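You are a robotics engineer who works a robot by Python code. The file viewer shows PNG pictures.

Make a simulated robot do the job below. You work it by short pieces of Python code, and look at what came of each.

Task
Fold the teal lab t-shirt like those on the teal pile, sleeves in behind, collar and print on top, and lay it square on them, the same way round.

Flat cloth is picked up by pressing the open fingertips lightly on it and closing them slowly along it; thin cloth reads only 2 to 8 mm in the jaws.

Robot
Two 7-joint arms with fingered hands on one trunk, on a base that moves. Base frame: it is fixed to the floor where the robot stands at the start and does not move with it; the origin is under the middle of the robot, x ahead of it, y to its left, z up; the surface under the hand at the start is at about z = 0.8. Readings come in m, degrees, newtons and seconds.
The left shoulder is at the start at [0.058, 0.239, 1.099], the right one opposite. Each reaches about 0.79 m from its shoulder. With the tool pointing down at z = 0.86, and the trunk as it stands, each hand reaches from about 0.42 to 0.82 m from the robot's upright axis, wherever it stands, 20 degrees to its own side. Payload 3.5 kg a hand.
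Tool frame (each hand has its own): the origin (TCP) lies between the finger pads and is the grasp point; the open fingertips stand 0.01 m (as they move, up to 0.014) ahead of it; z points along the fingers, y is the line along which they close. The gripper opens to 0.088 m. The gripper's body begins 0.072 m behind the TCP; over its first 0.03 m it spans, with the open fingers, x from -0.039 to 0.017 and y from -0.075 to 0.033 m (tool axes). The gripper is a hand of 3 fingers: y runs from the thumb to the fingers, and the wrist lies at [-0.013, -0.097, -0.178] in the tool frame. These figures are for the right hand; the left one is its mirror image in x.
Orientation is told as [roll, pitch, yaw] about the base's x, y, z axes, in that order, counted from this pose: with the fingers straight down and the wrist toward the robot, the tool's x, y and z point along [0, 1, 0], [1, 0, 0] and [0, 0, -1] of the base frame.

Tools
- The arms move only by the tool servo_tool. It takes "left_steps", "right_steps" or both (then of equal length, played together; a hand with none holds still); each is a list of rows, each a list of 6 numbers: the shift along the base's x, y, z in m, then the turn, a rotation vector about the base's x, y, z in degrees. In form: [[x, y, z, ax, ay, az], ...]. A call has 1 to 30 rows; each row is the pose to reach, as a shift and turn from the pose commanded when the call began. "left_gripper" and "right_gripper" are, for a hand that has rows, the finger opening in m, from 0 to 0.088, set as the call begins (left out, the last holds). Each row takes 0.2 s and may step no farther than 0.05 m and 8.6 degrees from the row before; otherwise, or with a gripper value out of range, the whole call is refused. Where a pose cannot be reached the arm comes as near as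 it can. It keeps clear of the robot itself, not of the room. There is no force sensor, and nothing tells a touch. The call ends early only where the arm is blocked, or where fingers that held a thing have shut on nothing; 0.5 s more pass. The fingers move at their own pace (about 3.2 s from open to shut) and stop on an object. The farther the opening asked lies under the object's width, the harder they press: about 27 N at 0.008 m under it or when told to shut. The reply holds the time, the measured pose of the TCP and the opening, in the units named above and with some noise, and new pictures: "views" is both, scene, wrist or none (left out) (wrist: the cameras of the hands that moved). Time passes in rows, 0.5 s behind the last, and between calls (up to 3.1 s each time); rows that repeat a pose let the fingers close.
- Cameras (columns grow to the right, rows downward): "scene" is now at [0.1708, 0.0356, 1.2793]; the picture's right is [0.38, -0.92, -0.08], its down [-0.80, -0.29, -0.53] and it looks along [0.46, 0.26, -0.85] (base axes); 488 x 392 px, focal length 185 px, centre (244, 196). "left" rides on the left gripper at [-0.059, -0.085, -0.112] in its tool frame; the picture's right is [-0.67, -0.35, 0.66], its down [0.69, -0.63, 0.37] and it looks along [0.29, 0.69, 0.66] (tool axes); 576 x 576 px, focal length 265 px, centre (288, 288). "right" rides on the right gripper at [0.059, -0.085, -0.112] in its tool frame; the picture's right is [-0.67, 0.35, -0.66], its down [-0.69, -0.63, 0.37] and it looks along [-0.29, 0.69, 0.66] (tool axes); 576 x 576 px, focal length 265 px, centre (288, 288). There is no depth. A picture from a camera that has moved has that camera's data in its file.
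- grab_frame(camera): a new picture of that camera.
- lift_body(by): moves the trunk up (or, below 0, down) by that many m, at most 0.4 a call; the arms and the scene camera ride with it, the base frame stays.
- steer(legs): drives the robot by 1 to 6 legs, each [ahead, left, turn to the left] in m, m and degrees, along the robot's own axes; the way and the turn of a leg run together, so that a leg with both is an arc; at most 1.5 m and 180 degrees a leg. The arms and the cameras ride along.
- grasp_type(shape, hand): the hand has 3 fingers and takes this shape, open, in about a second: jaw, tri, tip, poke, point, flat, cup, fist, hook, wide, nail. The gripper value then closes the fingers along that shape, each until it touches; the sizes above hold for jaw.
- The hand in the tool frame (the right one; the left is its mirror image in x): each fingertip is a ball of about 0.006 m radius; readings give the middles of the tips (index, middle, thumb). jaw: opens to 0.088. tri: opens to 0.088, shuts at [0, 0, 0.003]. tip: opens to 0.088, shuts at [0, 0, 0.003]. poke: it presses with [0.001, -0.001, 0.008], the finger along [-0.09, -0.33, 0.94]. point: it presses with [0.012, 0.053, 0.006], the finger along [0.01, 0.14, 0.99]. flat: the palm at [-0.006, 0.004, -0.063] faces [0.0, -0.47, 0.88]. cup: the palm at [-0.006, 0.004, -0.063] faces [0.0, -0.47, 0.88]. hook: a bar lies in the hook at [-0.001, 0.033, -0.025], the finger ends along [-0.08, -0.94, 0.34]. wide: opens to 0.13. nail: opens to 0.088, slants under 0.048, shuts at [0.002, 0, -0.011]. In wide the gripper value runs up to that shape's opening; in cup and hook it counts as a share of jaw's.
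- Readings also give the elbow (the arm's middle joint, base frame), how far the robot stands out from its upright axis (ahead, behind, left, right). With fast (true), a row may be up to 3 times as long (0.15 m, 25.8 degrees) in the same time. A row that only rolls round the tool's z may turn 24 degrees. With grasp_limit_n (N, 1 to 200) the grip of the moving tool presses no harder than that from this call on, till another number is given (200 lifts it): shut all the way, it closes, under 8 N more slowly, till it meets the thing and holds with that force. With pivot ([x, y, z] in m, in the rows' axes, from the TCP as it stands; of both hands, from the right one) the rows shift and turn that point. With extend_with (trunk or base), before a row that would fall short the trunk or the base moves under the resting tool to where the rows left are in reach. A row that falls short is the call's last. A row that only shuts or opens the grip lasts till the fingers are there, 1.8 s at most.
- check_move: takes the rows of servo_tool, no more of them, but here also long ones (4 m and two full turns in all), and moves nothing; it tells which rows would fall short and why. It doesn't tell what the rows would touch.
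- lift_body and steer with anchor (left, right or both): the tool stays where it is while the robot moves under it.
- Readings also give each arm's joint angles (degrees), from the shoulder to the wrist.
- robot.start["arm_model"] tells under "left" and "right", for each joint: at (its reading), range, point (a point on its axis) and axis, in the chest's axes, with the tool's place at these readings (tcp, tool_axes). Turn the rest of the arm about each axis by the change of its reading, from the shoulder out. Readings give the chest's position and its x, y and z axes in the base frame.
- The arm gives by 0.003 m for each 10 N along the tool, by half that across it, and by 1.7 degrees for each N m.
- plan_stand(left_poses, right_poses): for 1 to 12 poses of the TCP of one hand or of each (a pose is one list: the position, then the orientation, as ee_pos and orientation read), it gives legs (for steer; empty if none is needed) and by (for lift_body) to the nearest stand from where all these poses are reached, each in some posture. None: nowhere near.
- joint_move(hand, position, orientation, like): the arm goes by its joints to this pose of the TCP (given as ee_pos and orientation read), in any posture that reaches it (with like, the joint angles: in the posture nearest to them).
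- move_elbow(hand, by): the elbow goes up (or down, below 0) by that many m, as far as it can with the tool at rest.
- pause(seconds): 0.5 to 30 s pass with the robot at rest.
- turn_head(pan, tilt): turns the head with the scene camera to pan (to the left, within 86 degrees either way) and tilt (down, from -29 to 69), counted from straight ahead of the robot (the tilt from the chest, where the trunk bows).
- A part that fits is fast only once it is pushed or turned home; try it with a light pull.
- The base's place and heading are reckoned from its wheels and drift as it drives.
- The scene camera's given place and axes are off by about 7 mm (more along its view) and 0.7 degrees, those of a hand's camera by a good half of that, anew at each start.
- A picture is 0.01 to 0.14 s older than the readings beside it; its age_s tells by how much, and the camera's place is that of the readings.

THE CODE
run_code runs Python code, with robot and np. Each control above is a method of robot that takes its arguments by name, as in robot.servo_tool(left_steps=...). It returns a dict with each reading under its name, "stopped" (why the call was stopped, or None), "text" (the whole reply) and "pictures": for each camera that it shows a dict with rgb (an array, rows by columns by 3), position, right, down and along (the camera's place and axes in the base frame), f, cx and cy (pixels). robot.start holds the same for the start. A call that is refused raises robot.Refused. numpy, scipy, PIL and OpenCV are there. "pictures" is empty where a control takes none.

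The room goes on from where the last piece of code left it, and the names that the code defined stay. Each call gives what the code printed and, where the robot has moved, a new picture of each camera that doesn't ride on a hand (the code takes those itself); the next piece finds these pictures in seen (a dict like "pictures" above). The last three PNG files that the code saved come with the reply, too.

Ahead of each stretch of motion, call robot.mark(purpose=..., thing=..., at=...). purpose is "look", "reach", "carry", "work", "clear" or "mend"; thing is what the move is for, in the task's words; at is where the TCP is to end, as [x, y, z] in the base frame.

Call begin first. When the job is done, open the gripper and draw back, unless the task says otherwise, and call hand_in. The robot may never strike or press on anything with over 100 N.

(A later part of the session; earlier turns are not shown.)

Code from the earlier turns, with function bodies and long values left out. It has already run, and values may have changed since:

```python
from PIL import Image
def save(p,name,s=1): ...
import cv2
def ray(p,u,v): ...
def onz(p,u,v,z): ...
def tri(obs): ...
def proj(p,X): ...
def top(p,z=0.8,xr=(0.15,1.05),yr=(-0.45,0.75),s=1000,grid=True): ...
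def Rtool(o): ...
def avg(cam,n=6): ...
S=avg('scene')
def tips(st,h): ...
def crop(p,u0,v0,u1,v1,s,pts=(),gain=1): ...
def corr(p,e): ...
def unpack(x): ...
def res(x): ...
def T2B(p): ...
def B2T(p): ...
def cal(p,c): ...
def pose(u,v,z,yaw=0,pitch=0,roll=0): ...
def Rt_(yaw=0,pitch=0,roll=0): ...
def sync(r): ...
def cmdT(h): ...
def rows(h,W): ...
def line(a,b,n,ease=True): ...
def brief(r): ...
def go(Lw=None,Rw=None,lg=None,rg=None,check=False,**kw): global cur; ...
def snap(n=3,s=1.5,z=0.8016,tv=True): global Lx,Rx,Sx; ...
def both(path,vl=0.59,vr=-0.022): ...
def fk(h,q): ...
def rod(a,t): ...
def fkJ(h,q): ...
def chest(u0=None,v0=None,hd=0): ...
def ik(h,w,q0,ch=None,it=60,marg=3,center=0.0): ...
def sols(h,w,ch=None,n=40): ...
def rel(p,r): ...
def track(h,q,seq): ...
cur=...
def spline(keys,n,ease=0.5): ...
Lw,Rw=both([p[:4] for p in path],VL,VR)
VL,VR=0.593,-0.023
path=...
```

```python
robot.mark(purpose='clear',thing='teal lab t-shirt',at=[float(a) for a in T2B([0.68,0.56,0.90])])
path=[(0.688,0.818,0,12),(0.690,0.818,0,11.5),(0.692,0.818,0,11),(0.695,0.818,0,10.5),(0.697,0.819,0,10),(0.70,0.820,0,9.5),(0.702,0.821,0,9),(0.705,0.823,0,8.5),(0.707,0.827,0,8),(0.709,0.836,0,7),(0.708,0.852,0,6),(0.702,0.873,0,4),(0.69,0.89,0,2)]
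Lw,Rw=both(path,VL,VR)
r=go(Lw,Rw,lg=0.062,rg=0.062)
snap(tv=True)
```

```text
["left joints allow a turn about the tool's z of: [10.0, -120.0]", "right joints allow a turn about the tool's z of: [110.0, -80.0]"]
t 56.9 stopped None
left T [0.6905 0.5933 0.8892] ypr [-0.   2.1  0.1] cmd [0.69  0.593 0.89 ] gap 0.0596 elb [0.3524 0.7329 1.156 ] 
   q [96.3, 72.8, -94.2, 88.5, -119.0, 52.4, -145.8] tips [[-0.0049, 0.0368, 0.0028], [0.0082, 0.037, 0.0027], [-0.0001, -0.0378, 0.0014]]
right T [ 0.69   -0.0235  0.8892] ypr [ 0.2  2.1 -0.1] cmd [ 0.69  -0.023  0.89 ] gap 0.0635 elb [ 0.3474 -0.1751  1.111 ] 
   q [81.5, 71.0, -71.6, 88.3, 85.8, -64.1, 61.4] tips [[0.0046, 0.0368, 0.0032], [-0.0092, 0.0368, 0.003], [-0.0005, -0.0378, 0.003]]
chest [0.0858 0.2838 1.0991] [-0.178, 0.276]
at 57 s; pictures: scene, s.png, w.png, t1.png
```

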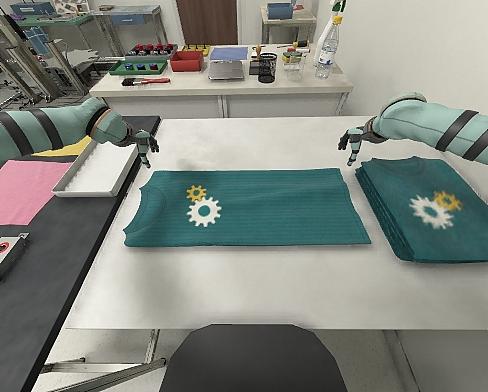

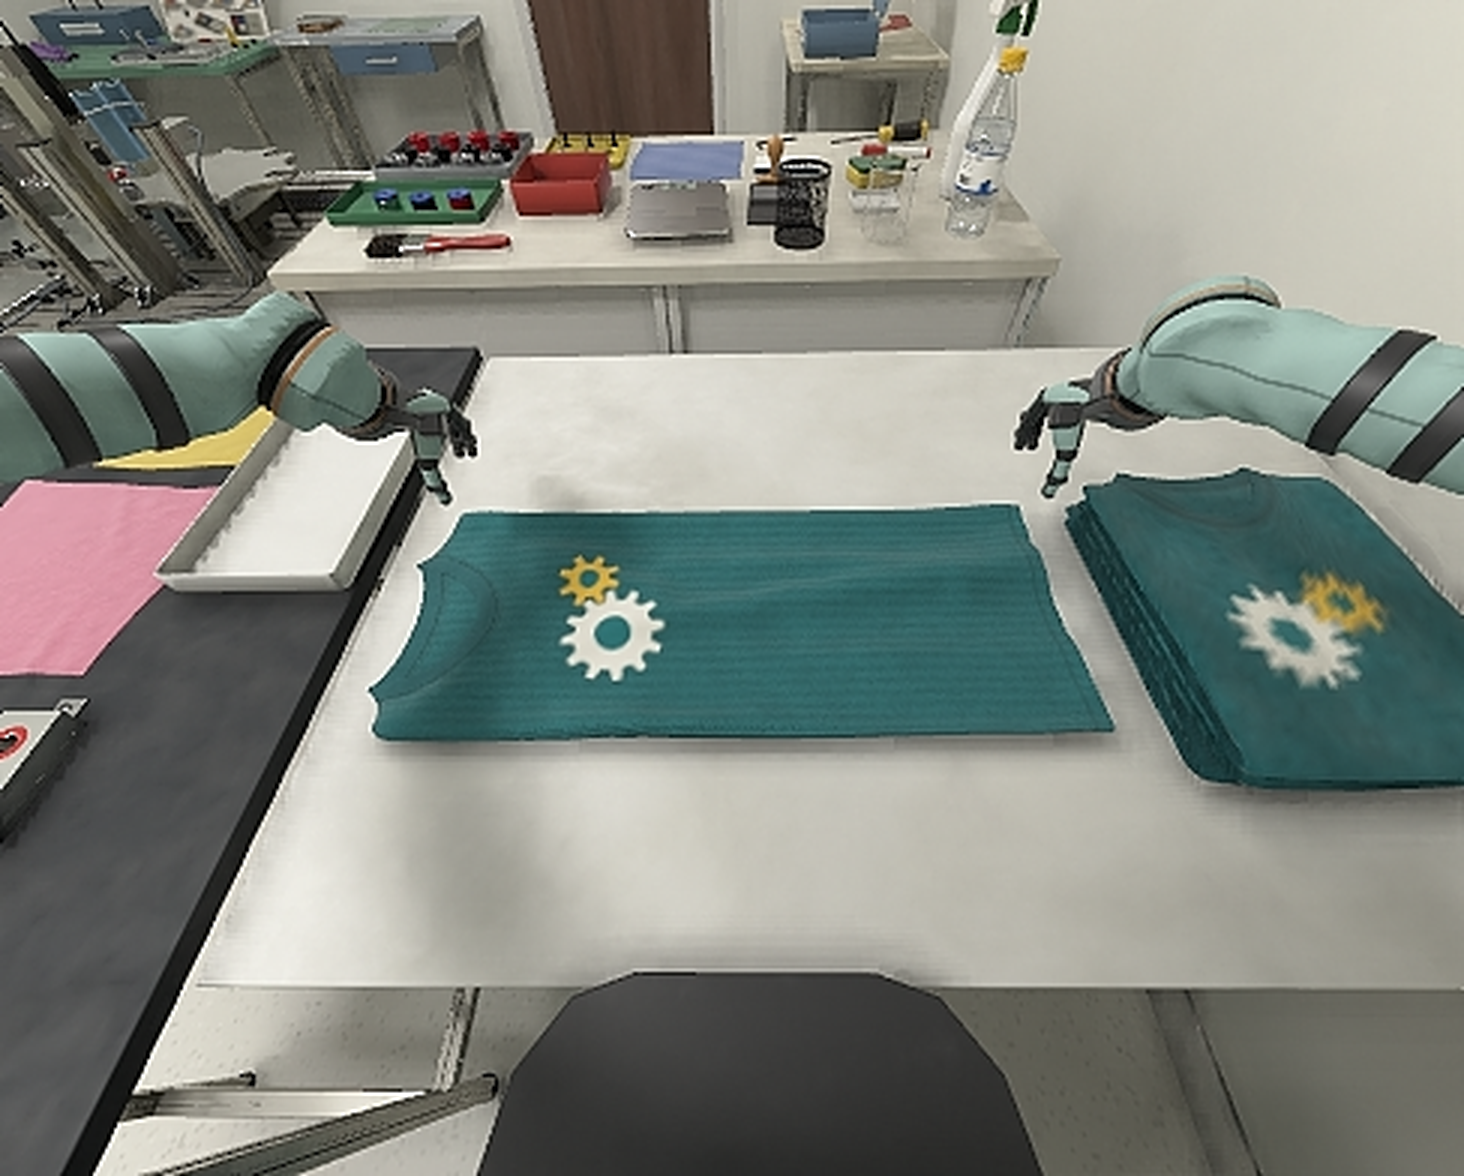

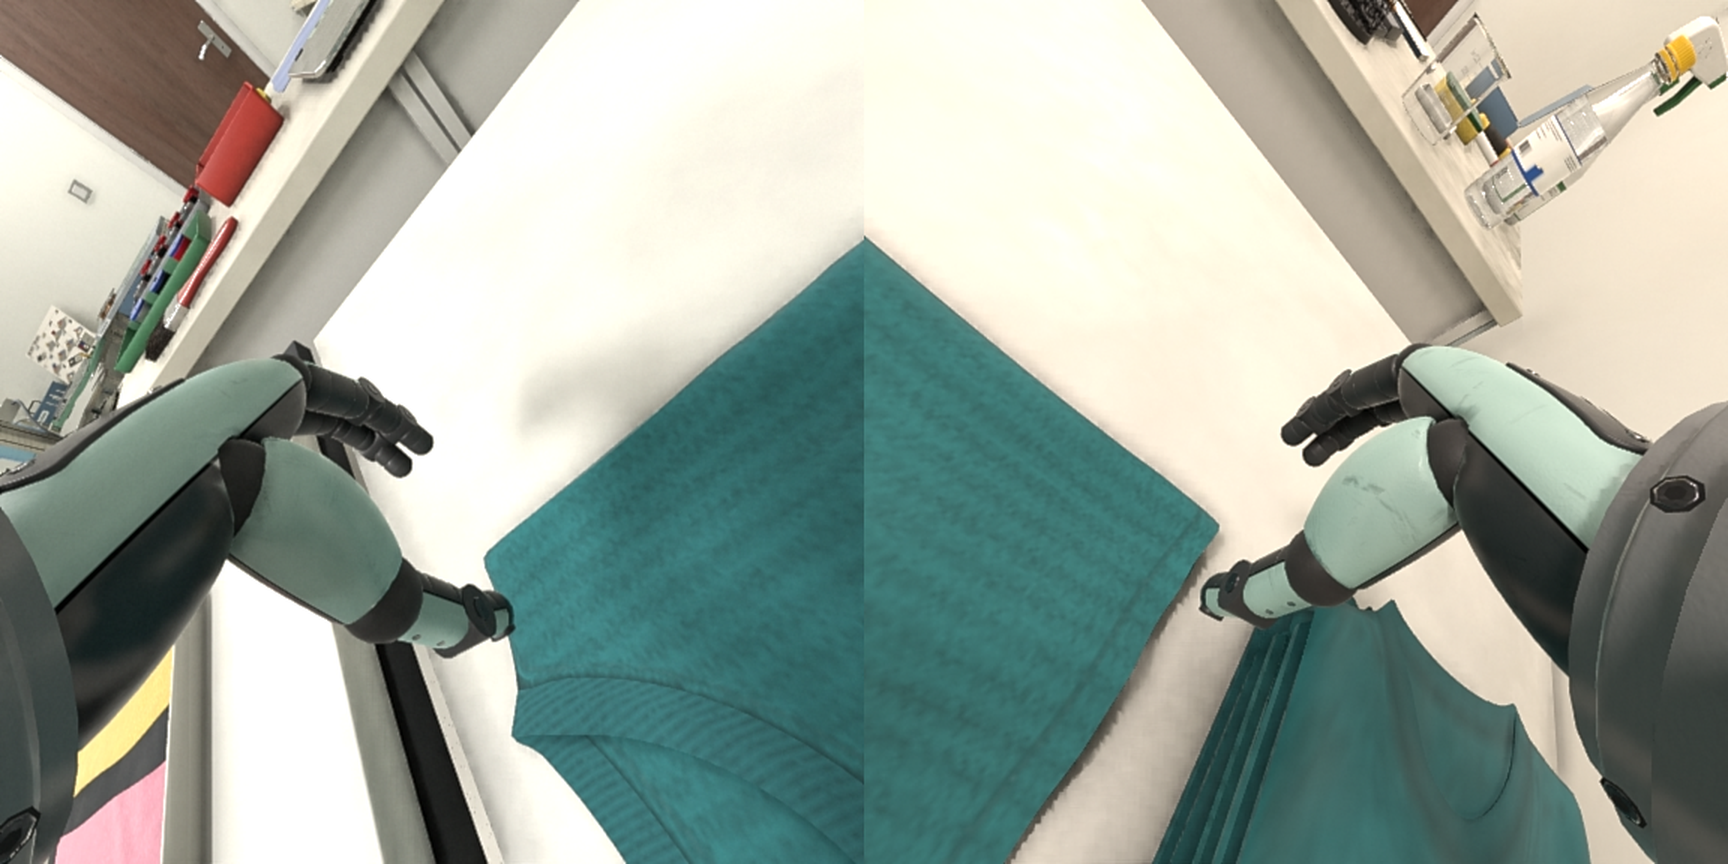

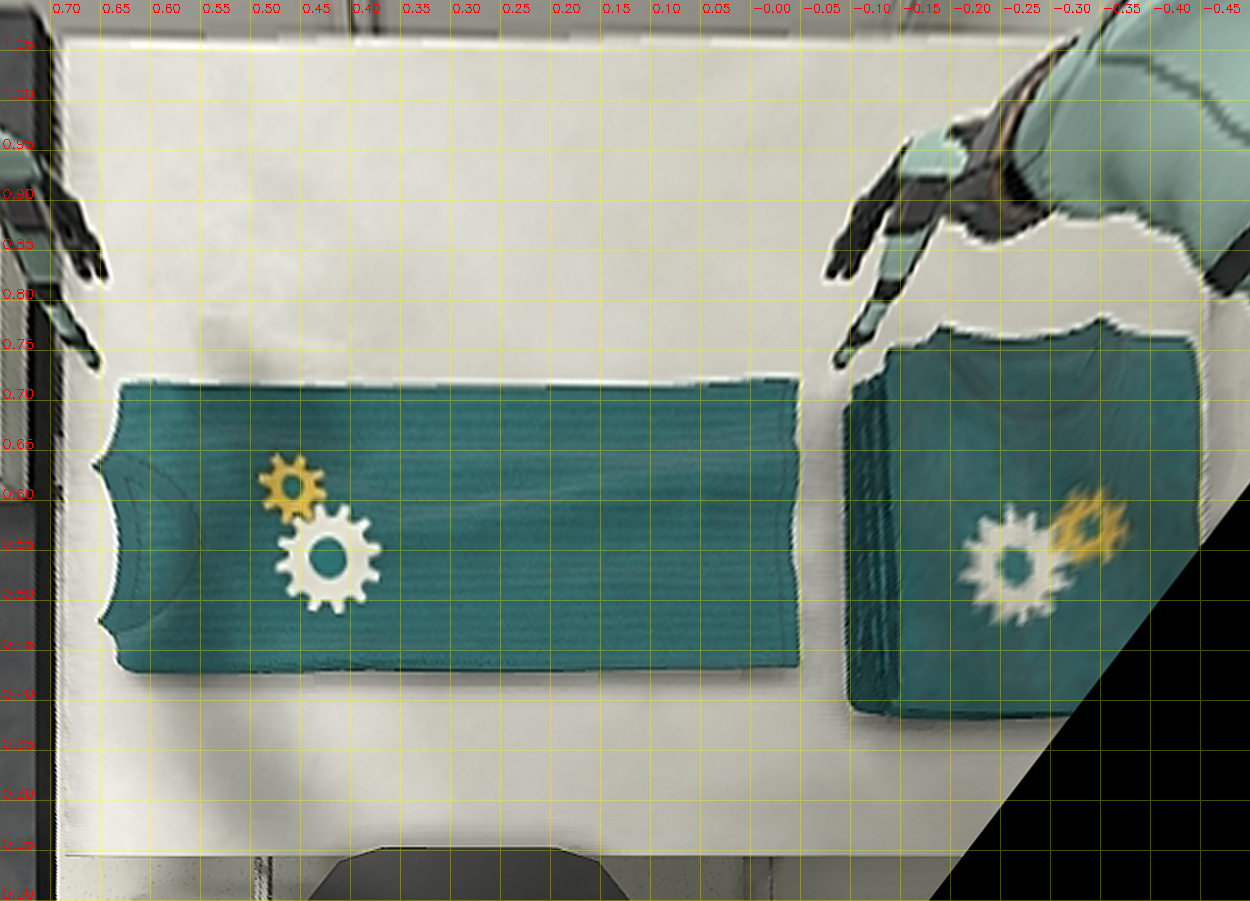

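```python
St=cal(S,'scene')
for n,a,b in [('neckL',(343.9,134.3),(1120,473)),('neckR',(393.6,137.1),(1243,468)),('shL',(325.4,137.4),(1085,486)),('shR',(421.4,142.6),(1330,478)),('gear',(300+502/7,120+497/7),(1292,632)),('ygear',(300+686/7,120+447/7),(1343,600)),('cornL',(329.3,229.3),(1248,776))]:
    x,e=tri([(St,*a),(Sx,b[0]/3,b[1]/3)]);print(n,x,np.round(e,4))
print('strip gear',tri([(Sx,612/3,634/3),(Sx,612/3+1e-3,634/3)])[0] if 0 else onz(Sx,612/3,634/3,0.81))
UL,UR,VM=0.460,0.675,0.289
for yw in (90,80,72):
    print('yaw',yw)
    Lw=[(0.60,0.48,0.92,25),(0.50,0.34,0.89,yw-15),(UL,VM,0.85,yw),(UL,VM,0.81,yw),(UL-0.02,VM,1.0,yw),(UL-0.03,VM,1.15,yw-10,-10)]
    Rw=[(0.68,0.1,0.92,30),(0.675,0.24,0.89,yw-10),(UR,VM,0.85,yw),(UR,VM,0.81,yw),(UR-0.02,VM,1.0,yw),(UR-0.03,VM,1.15,yw-10,-10)]
    c=go(Lw,Rw,check=True)
```

```text
neckL [ 0.7323 -0.1542  0.8408] [0.0002 0.0002]
neckR [ 0.7437 -0.3055  0.8356] [0.0001 0.0001]
shL [ 0.6953 -0.0931  0.8541] [0.001 0.001]
shR [ 0.6993 -0.3592  0.8589] [0.0005 0.0005]
gear [ 0.5063 -0.2111  0.8499] [0.001 0.001]
ygear [ 0.5397 -0.2764  0.8518] [0.0013 0.0013]
cornL [ 0.3793 -0.108   0.8426] [0.0002 0.0002]
strip gear [0.5354 0.4205 0.81  ]
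yaw 90
every row is in reach
left fingertips at the last pose, as now bent (base frame): [[0.383, 0.391, 1.153], [0.369, 0.391, 1.153], [0.377, 0.317, 1.141]]
right fingertips at the last pose, as now bent (base frame): [[0.586, 0.426, 1.153], [0.6, 0.426, 1.153], [0.59, 0.352, 1.14]]
yaw 80
every row is in reach
left fingertips at the last pose, as now bent (base frame): [[0.39, 0.39, 1.153], [0.376, 0.392, 1.153], [0.371, 0.318, 1.141]]
right fingertips at the last pose, as now bent (base frame): [[0.592, 0.426, 1.153], [0.606, 0.424, 1.153], [0.583, 0.353, 1.14]]
yaw 72
every row is in reach
left fingertips at the last pose, as now bent (base frame): [[0.395, 0.388, 1.153], [0.381, 0.392, 1.153], [0.366, 0.319, 1.141]]
right fingertips at the last pose, as now bent (base frame): [[0.597, 0.425, 1.153], [0.61, 0.421, 1.153], [0.578, 0.354, 1.14]]
at 57 s; pictures: scene
```

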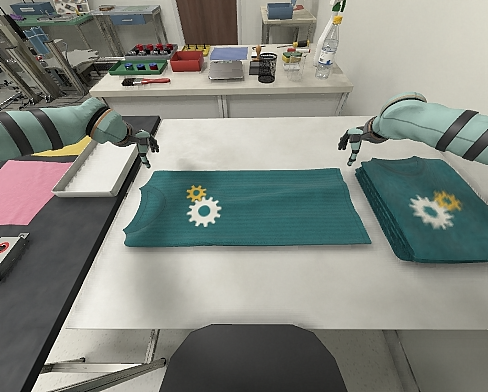

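```python
UL,UR,VM,YW=0.462,0.672,0.288,86
robot.mark(purpose='reach',thing='teal lab t-shirt',at=[float(a) for a in T2B([UL,VM,0.81])])
Lw=spline([cmdT('left'),(0.58,0.47,0.895,35),(0.485,0.32,0.87,76),(UL,VM,0.83,YW)],16,0.4)+[[UL,VM,0.818,YW],[UL,VM,0.812,YW],[UL,VM,0.8098,YW]]
Rw=spline([cmdT('right'),(0.68,0.11,0.895,35),(0.673,0.25,0.87,76),(UR,VM,0.83,YW)],16,0.4)+[[UR,VM,0.818,YW],[UR,VM,0.812,YW],[UR,VM,0.8098,YW]]
r=go(Lw,Rw)
snap(tv=False)
```

```text
["left joints allow a turn about the tool's z of: [110.0, -210.0]", "right joints allow a turn about the tool's z of: [120.0, -10.0]"]
t 61.1 stopped None
left T [0.4616 0.2875 0.8127] ypr [86.2 -0.1  0.1] cmd [0.462  0.288  0.8098] gap 0.0647 elb [0.4423 0.4578 1.102 ] 
   q [103.4, 14.9, -95.7, 90.6, -136.1, 131.8, -45.4] tips [[-0.0042, 0.0369, 0.0041], [0.0082, 0.037, 0.0027], [0.0002, -0.0387, 0.0021]]
right T [0.6723 0.2878 0.8126] ypr [86.1 -0.4 -0.2] cmd [0.672  0.288  0.8098] gap 0.0631 elb [0.4344 0.0356 1.02  ] 
   q [82.4, 22.9, -59.3, 47.3, 120.9, -73.8, -35.8] tips [[0.0046, 0.0368, 0.0032], [-0.01, 0.037, 0.0031], [-0.0006, -0.0386, 0.0033]]
chest [0.0851 0.2833 1.0978] [-0.178, 0.276]
at 61 s; pictures: scene, s.png, w.png
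```

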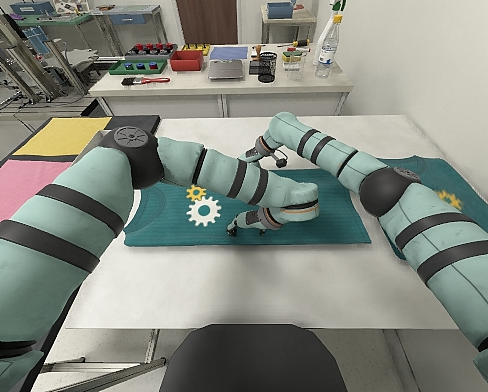

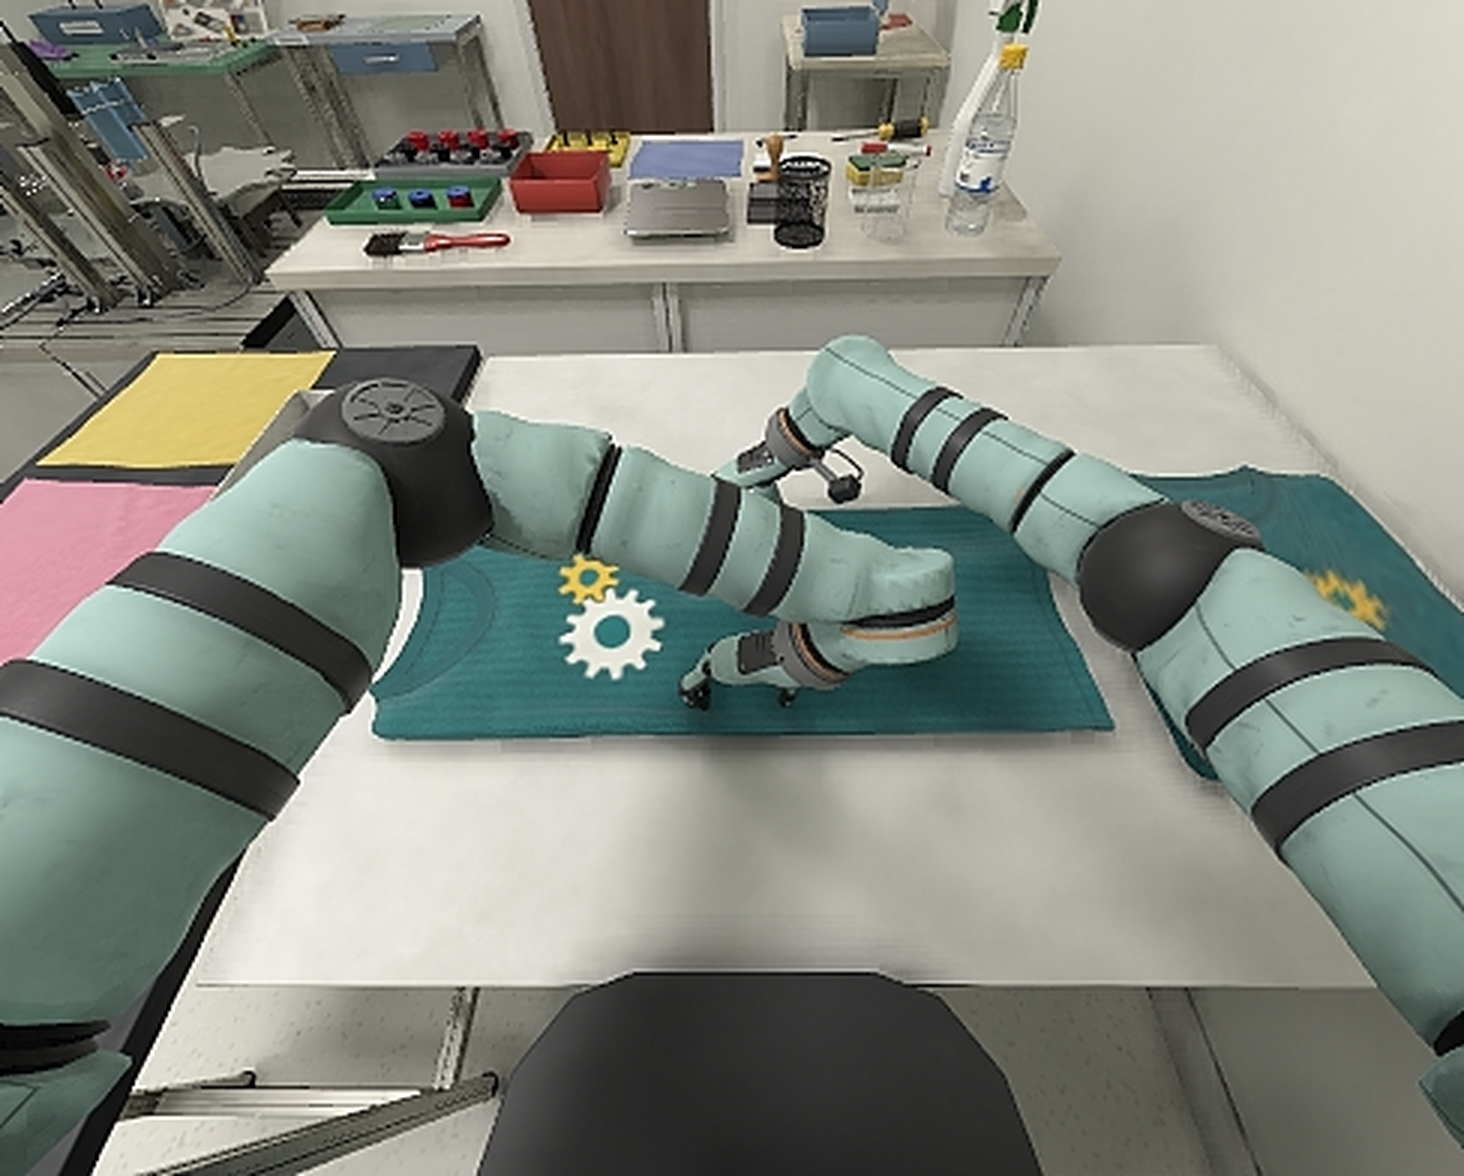

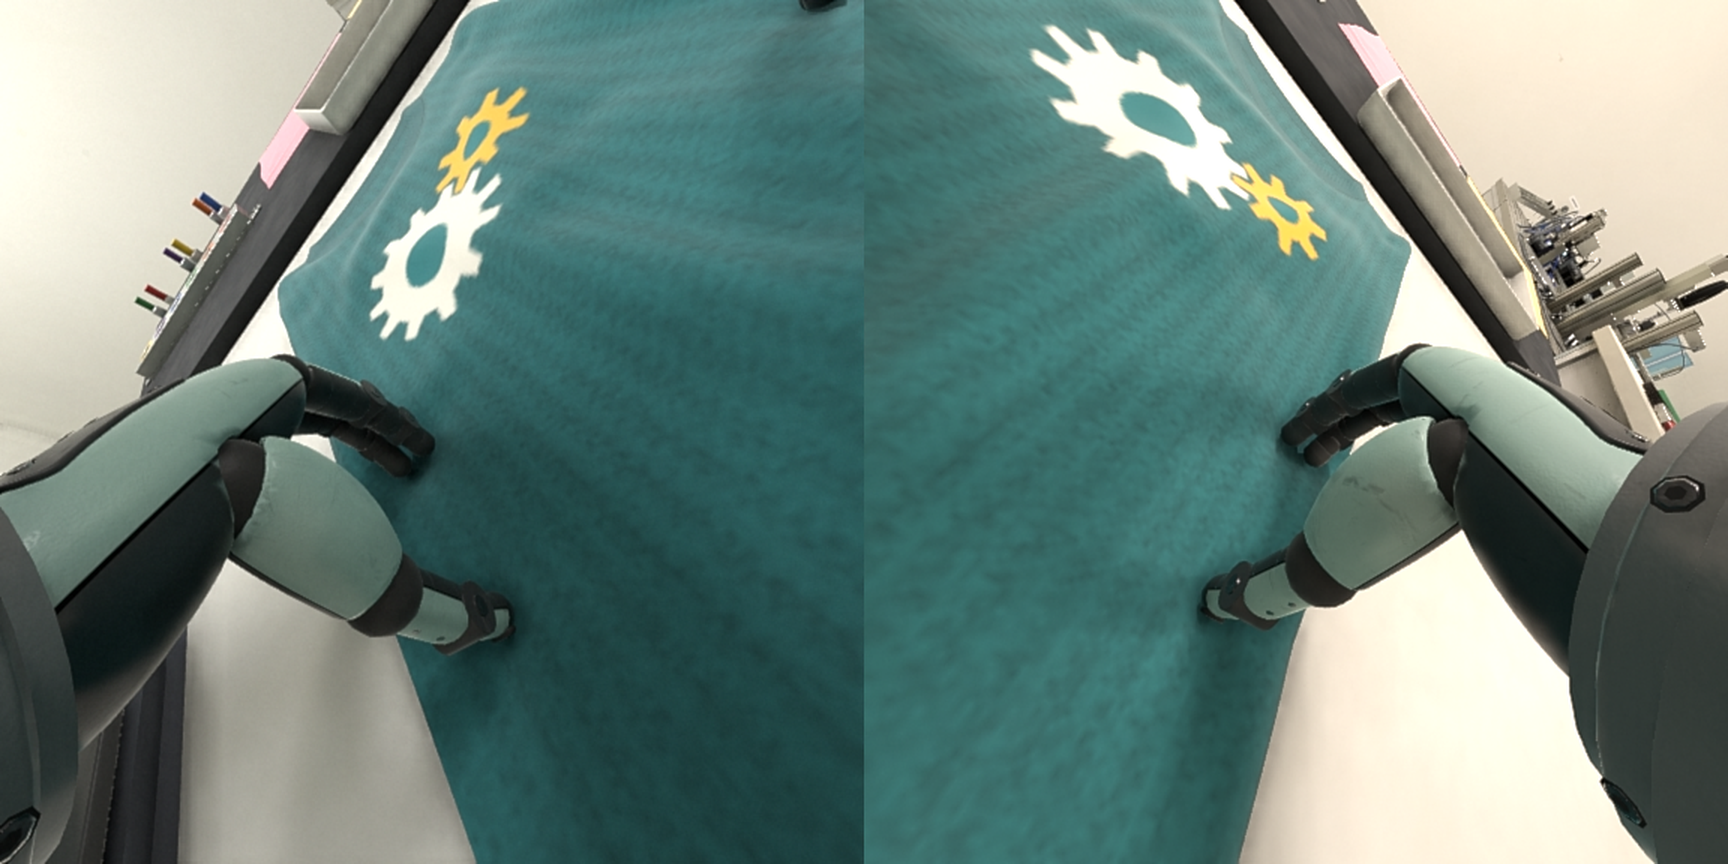

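```python
r=go([[UL,VM,0.8098,YW]]*2,[[UR,VM,0.8098,YW]]*2,lg=0,rg=0)
snap(tv=False)
```

```text
["left joints allow a turn about the tool's z of: [110.0, -210.0]", "right joints allow a turn about the tool's z of: [120.0, -10.0]"]
t 65.2 stopped None
left T [0.4611 0.2874 0.8126] ypr [86.2  0.2 -0.1] cmd [0.462  0.288  0.8098] gap 0.0114 elb [0.4425 0.4588 1.101 ] 
   q [103.3, 15.1, -95.5, 91.0, -136.2, 131.7, -45.1] tips [[-0.0075, 0.0113, 0.0021], [0.0075, 0.0102, 0.0023], [-0.0034, -0.005, -0.0008]]
right T [0.6719 0.2879 0.813 ] ypr [86.  -0.1 -0.2] cmd [0.672  0.288  0.8098] gap 0.0 elb [0.4344 0.0356 1.021 ] 
   q [82.6, 22.9, -59.4, 47.4, 120.8, -74.0, -35.5] tips [[0.0051, 0.0018, 0.0025], [-0.01, 0.0007, 0.0027], [-0.0001, -0.0129, 0.002]]
chest [0.0851 0.2835 1.0975] [-0.178, 0.276]
at 65 s; pictures: scene, s.png, w.png
```

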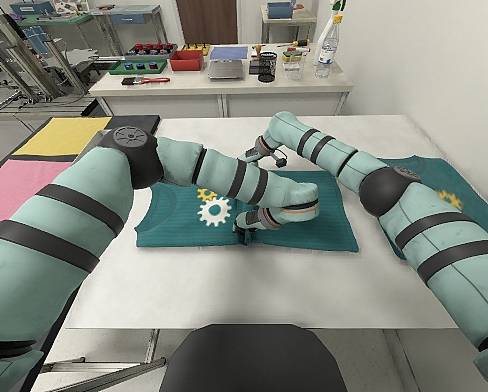

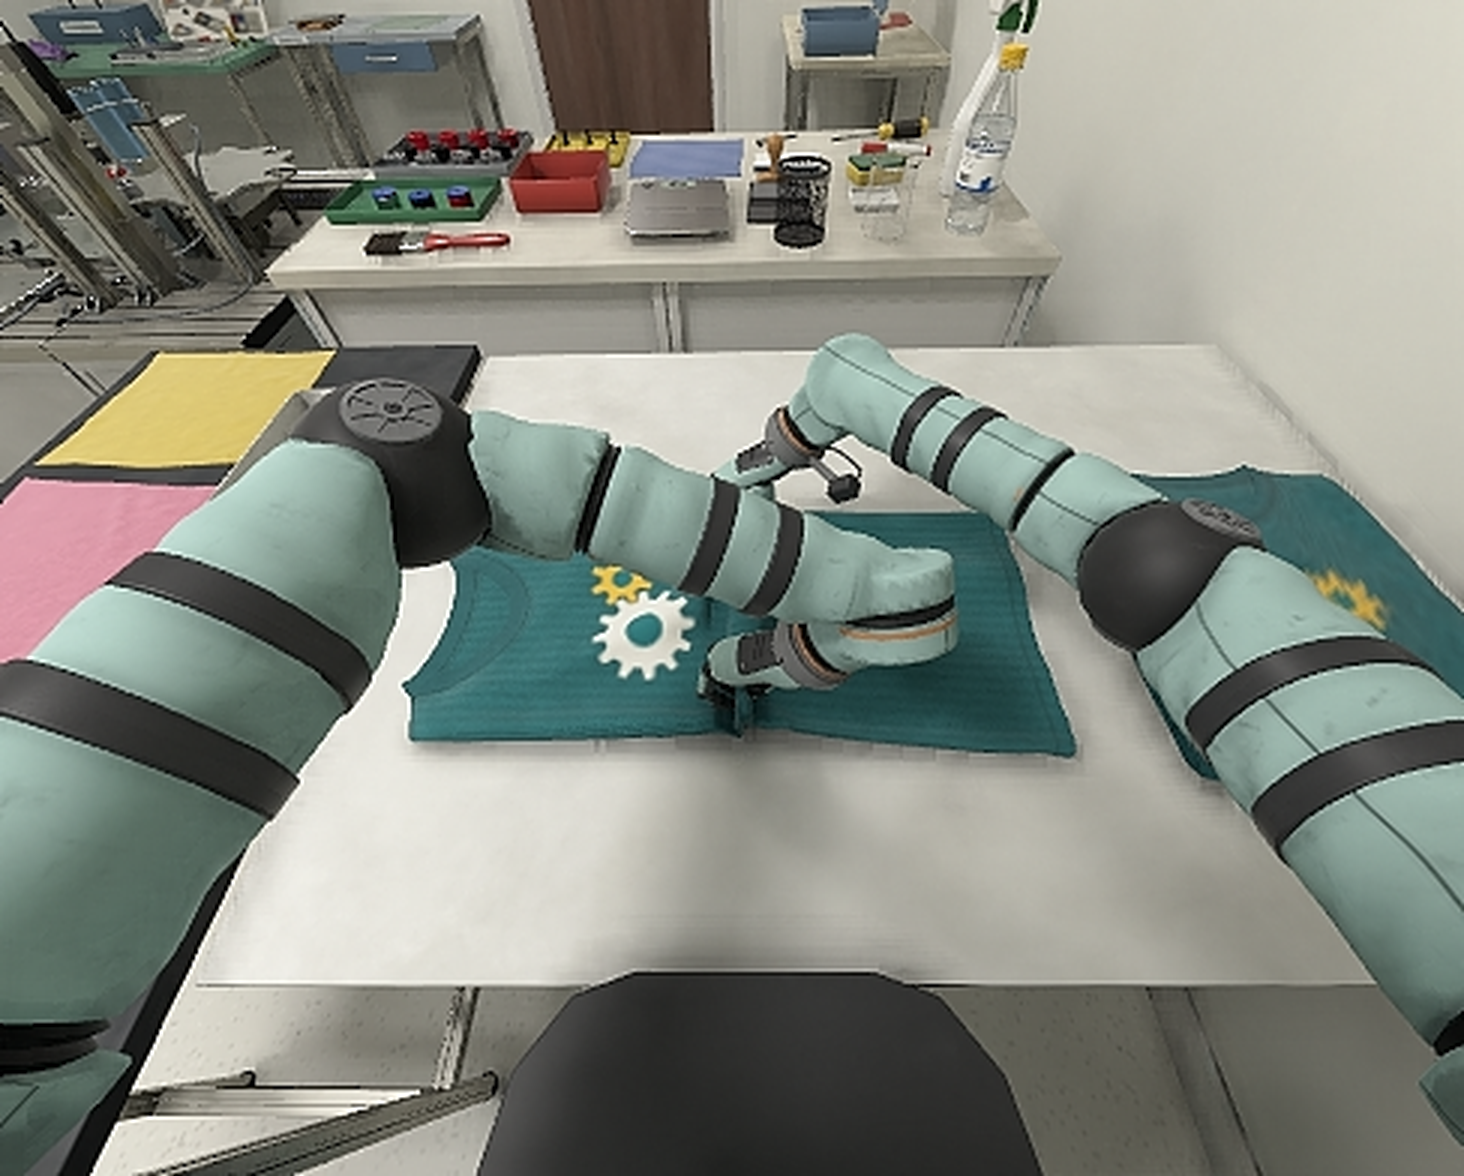

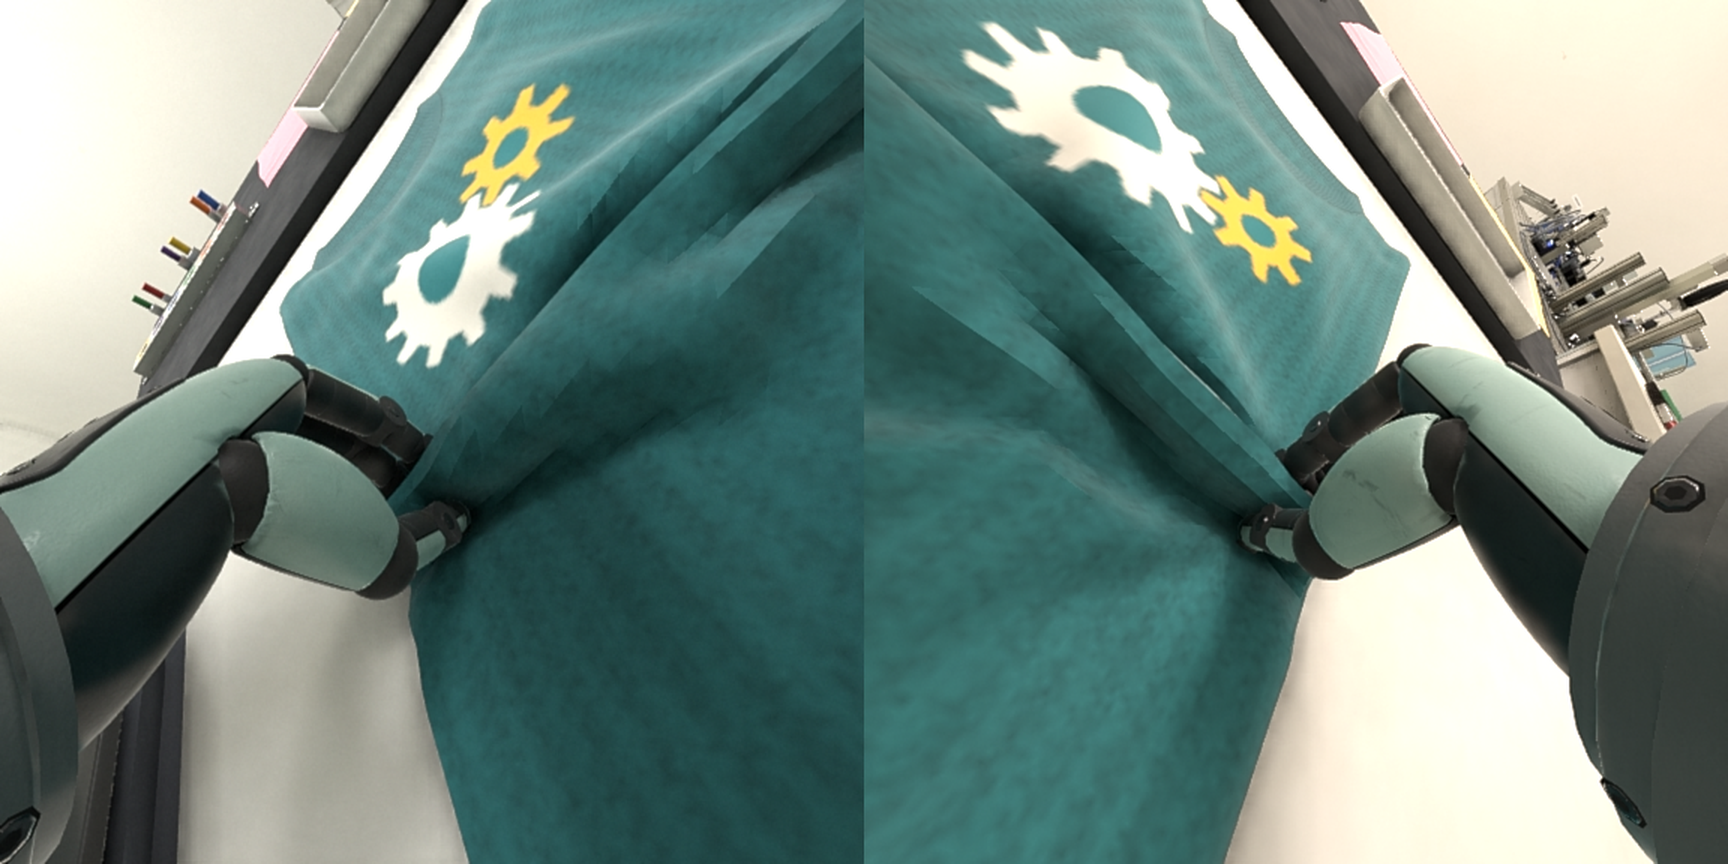

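```python
def pair(path,d=0.106,yl=-4,yr=-4):
    Lw,Rw=[],[]
    for p in path:
        p=np.r_[p,np.zeros(6-len(p))];ph=np.radians(p[3]);o=d*np.array([-np.sin(ph),np.cos(ph),0])
        Lw.append(np.r_[p[:3]+o,p[3]+yl,p[4],0]);Rw.append(np.r_[p[:3]-o,p[3]+yr,p[4],0])
    return Lw,Rw
UM=(UL+UR)/2
keys=[(UM,VM,0.81,90,0),(UM-0.005,VM,0.93,90,0),(UM-0.015,VM,1.08,88,-5),(UM-0.02,VM-0.005,1.165,75,-12),(UM-0.005,VM-0.02,1.21,40,-25),(UM+0.03,VM-0.04,1.225,0,-35)]
c=go(*pair(spline(keys,24)),check=True)
robot.mark(purpose='carry',thing='teal lab t-shirt: fold in half and lay on the teal pile',at=[float(a) for a in T2B([0.39,-0.125,0.87])])
r=go(*pair(spline(keys[:2],7),d=0.106))
snap(tv=False)
```

```text
every row is in reach
left fingertips at the last pose, as now bent (base frame): [[0.543, 0.438, 1.23], [0.541, 0.454, 1.229], [0.528, 0.442, 1.223]]
right fingertips at the last pose, as now bent (base frame): [[0.569, 0.241, 1.224], [0.571, 0.226, 1.224], [0.557, 0.235, 1.216]]
["left joints allow a turn about the tool's z of: [160.0, -220.0]", "right joints allow a turn about the tool's z of: [120.0, -20.0]"]
t 67.6 stopped None
left T [0.4562 0.2872 0.9295] ypr [86.   0.2  0.1] cmd [0.456 0.288 0.93 ] gap 0.007 elb [0.4339 0.4683 1.191 ] 
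   q [117.8, 21.7, -90.3, 97.1, -127.9, 140.1, -51.7] tips [[-0.0056, 0.0101, 0.0039], [0.012, 0.0082, 0.0033], [-0.0008, -0.0063, -0.0003]]
right T [0.6683 0.288  0.9299] ypr [86.  -0.1  0. ] cmd [0.668 0.288 0.93 ] gap 0.0 elb [0.444  0.0138 1.083 ] 
   q [92.1, 30.3, -59.3, 57.3, 127.8, -82.3, -21.8] tips [[0.0051, 0.0018, 0.0025], [-0.0092, 0.0022, 0.0025], [0.0, -0.0128, 0.0038]]
chest [0.0877 0.2833 1.0973] [-0.178, 0.276]
at 71 s; pictures: scene, s.png, w.png
```

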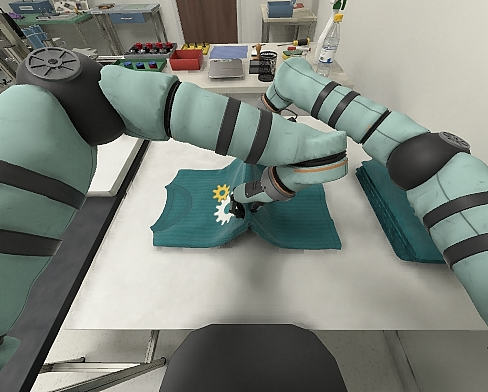

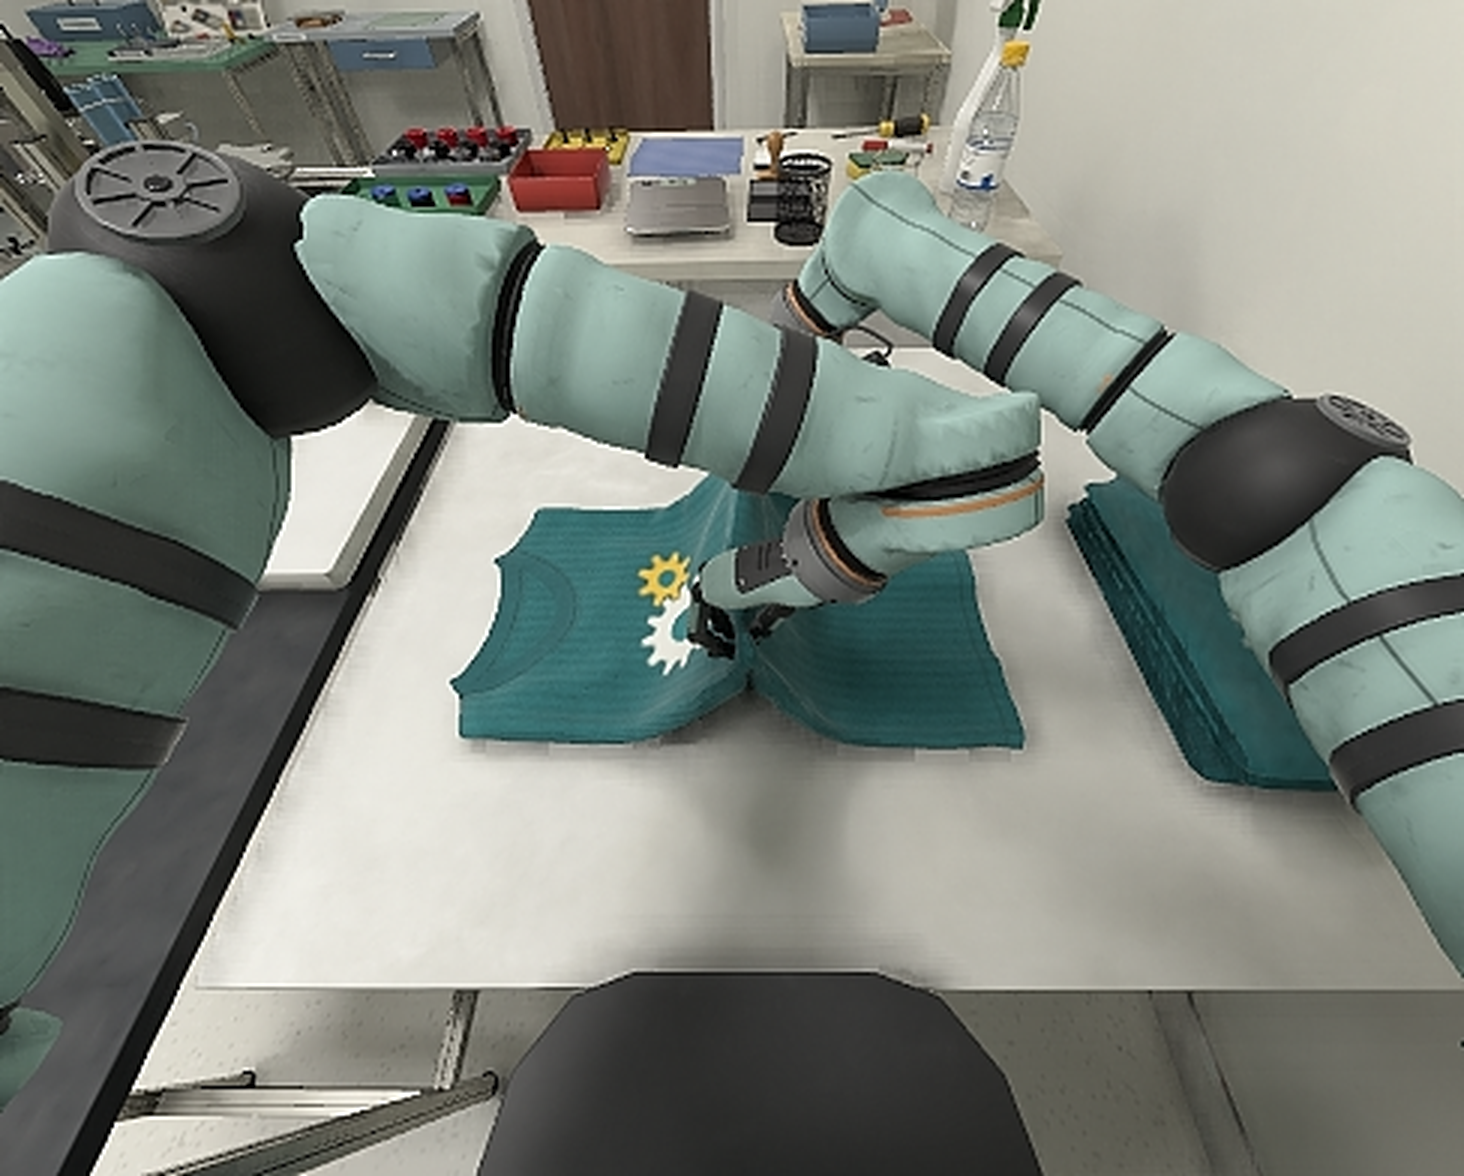

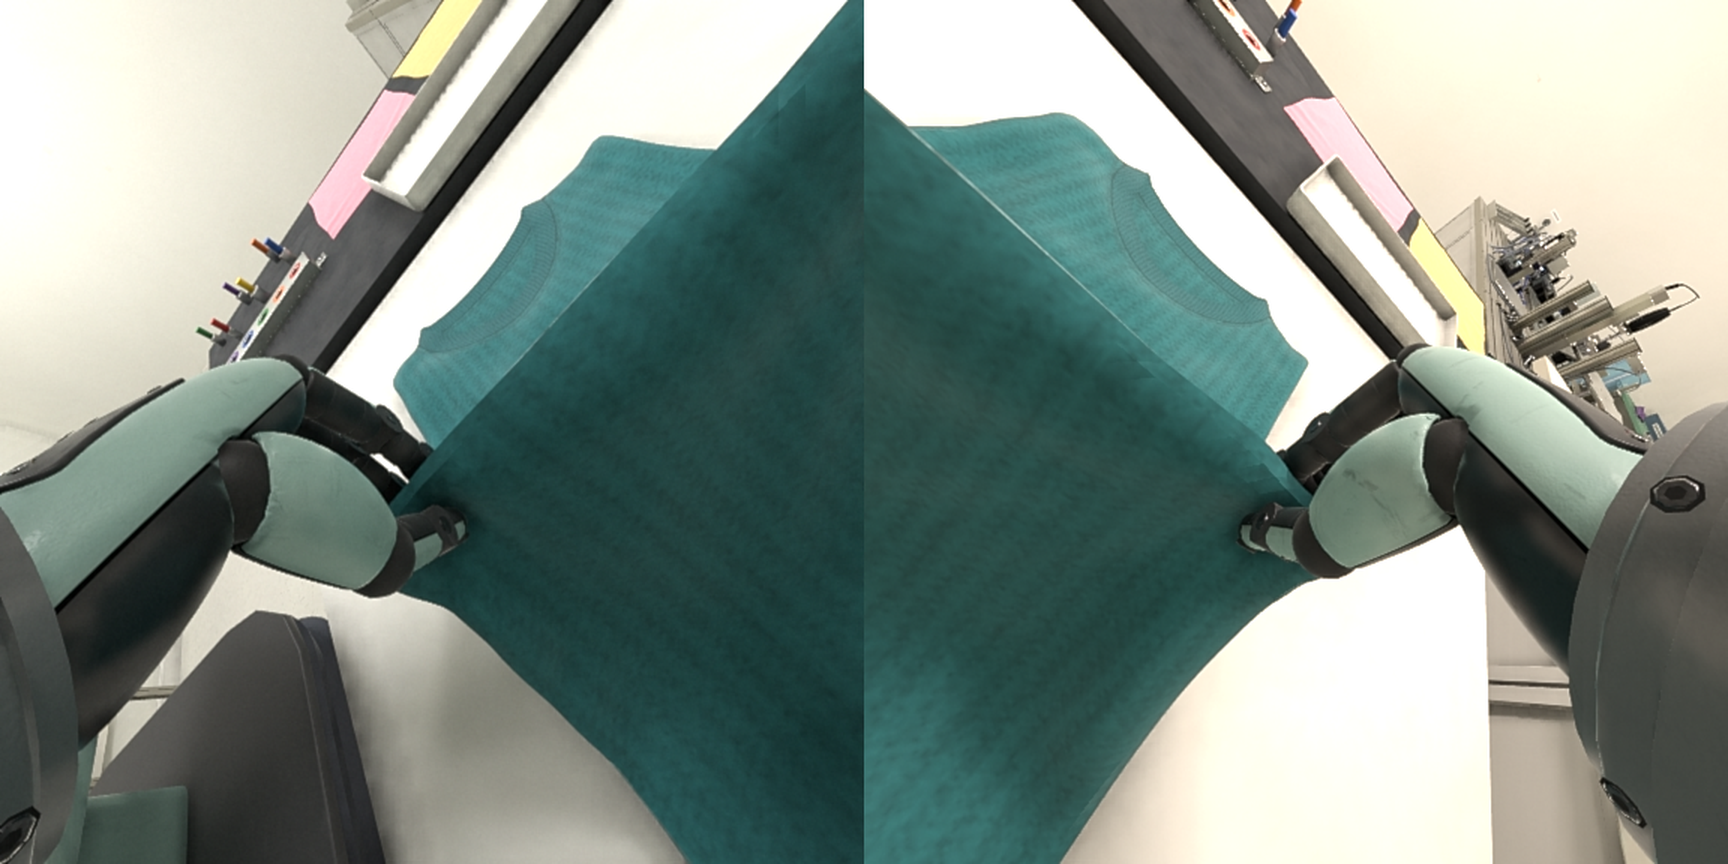

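```python
a=crop(Lx,0,330,330,576,4,gain=1.4)
def dline(a,p,A,Bb,u0,v0,s,col):
    X=np.linspace(A,Bb,60);uv,d=proj(p,X)
    for (u,v),dd in zip(uv,d):
        if dd>0.02 and abs(u)<2000 and abs(v)<2000: cv2.circle(a,(int((u-u0)*s),int((v-v0)*s)),2,col,-1)
dline(a,Lx,[0.245,0.0,0.8],[0.245,0.69,0.8],0,330,4,(255,0,0))
for z,col in ((0.85,(0,255,0)),(0.9,(0,0,255)),(0.95,(255,255,0))):
    pts_=[onz(Sx,u/3,v/3,z) for u,v in [(500,1075),(572,995),(633,973),(875,973),(940,995),(1010,1075)]]
    for A,Bb in zip(pts_[:-1],pts_[1:]): dline(a,Lx,A,Bb,0,330,4,col)
Image.fromarray(a).save('belly.png')
print(cur['stands out'])
```

```text
[0.68, 0.24, 0.3, 0.34]
at 71 s; pictures: belly.png
```

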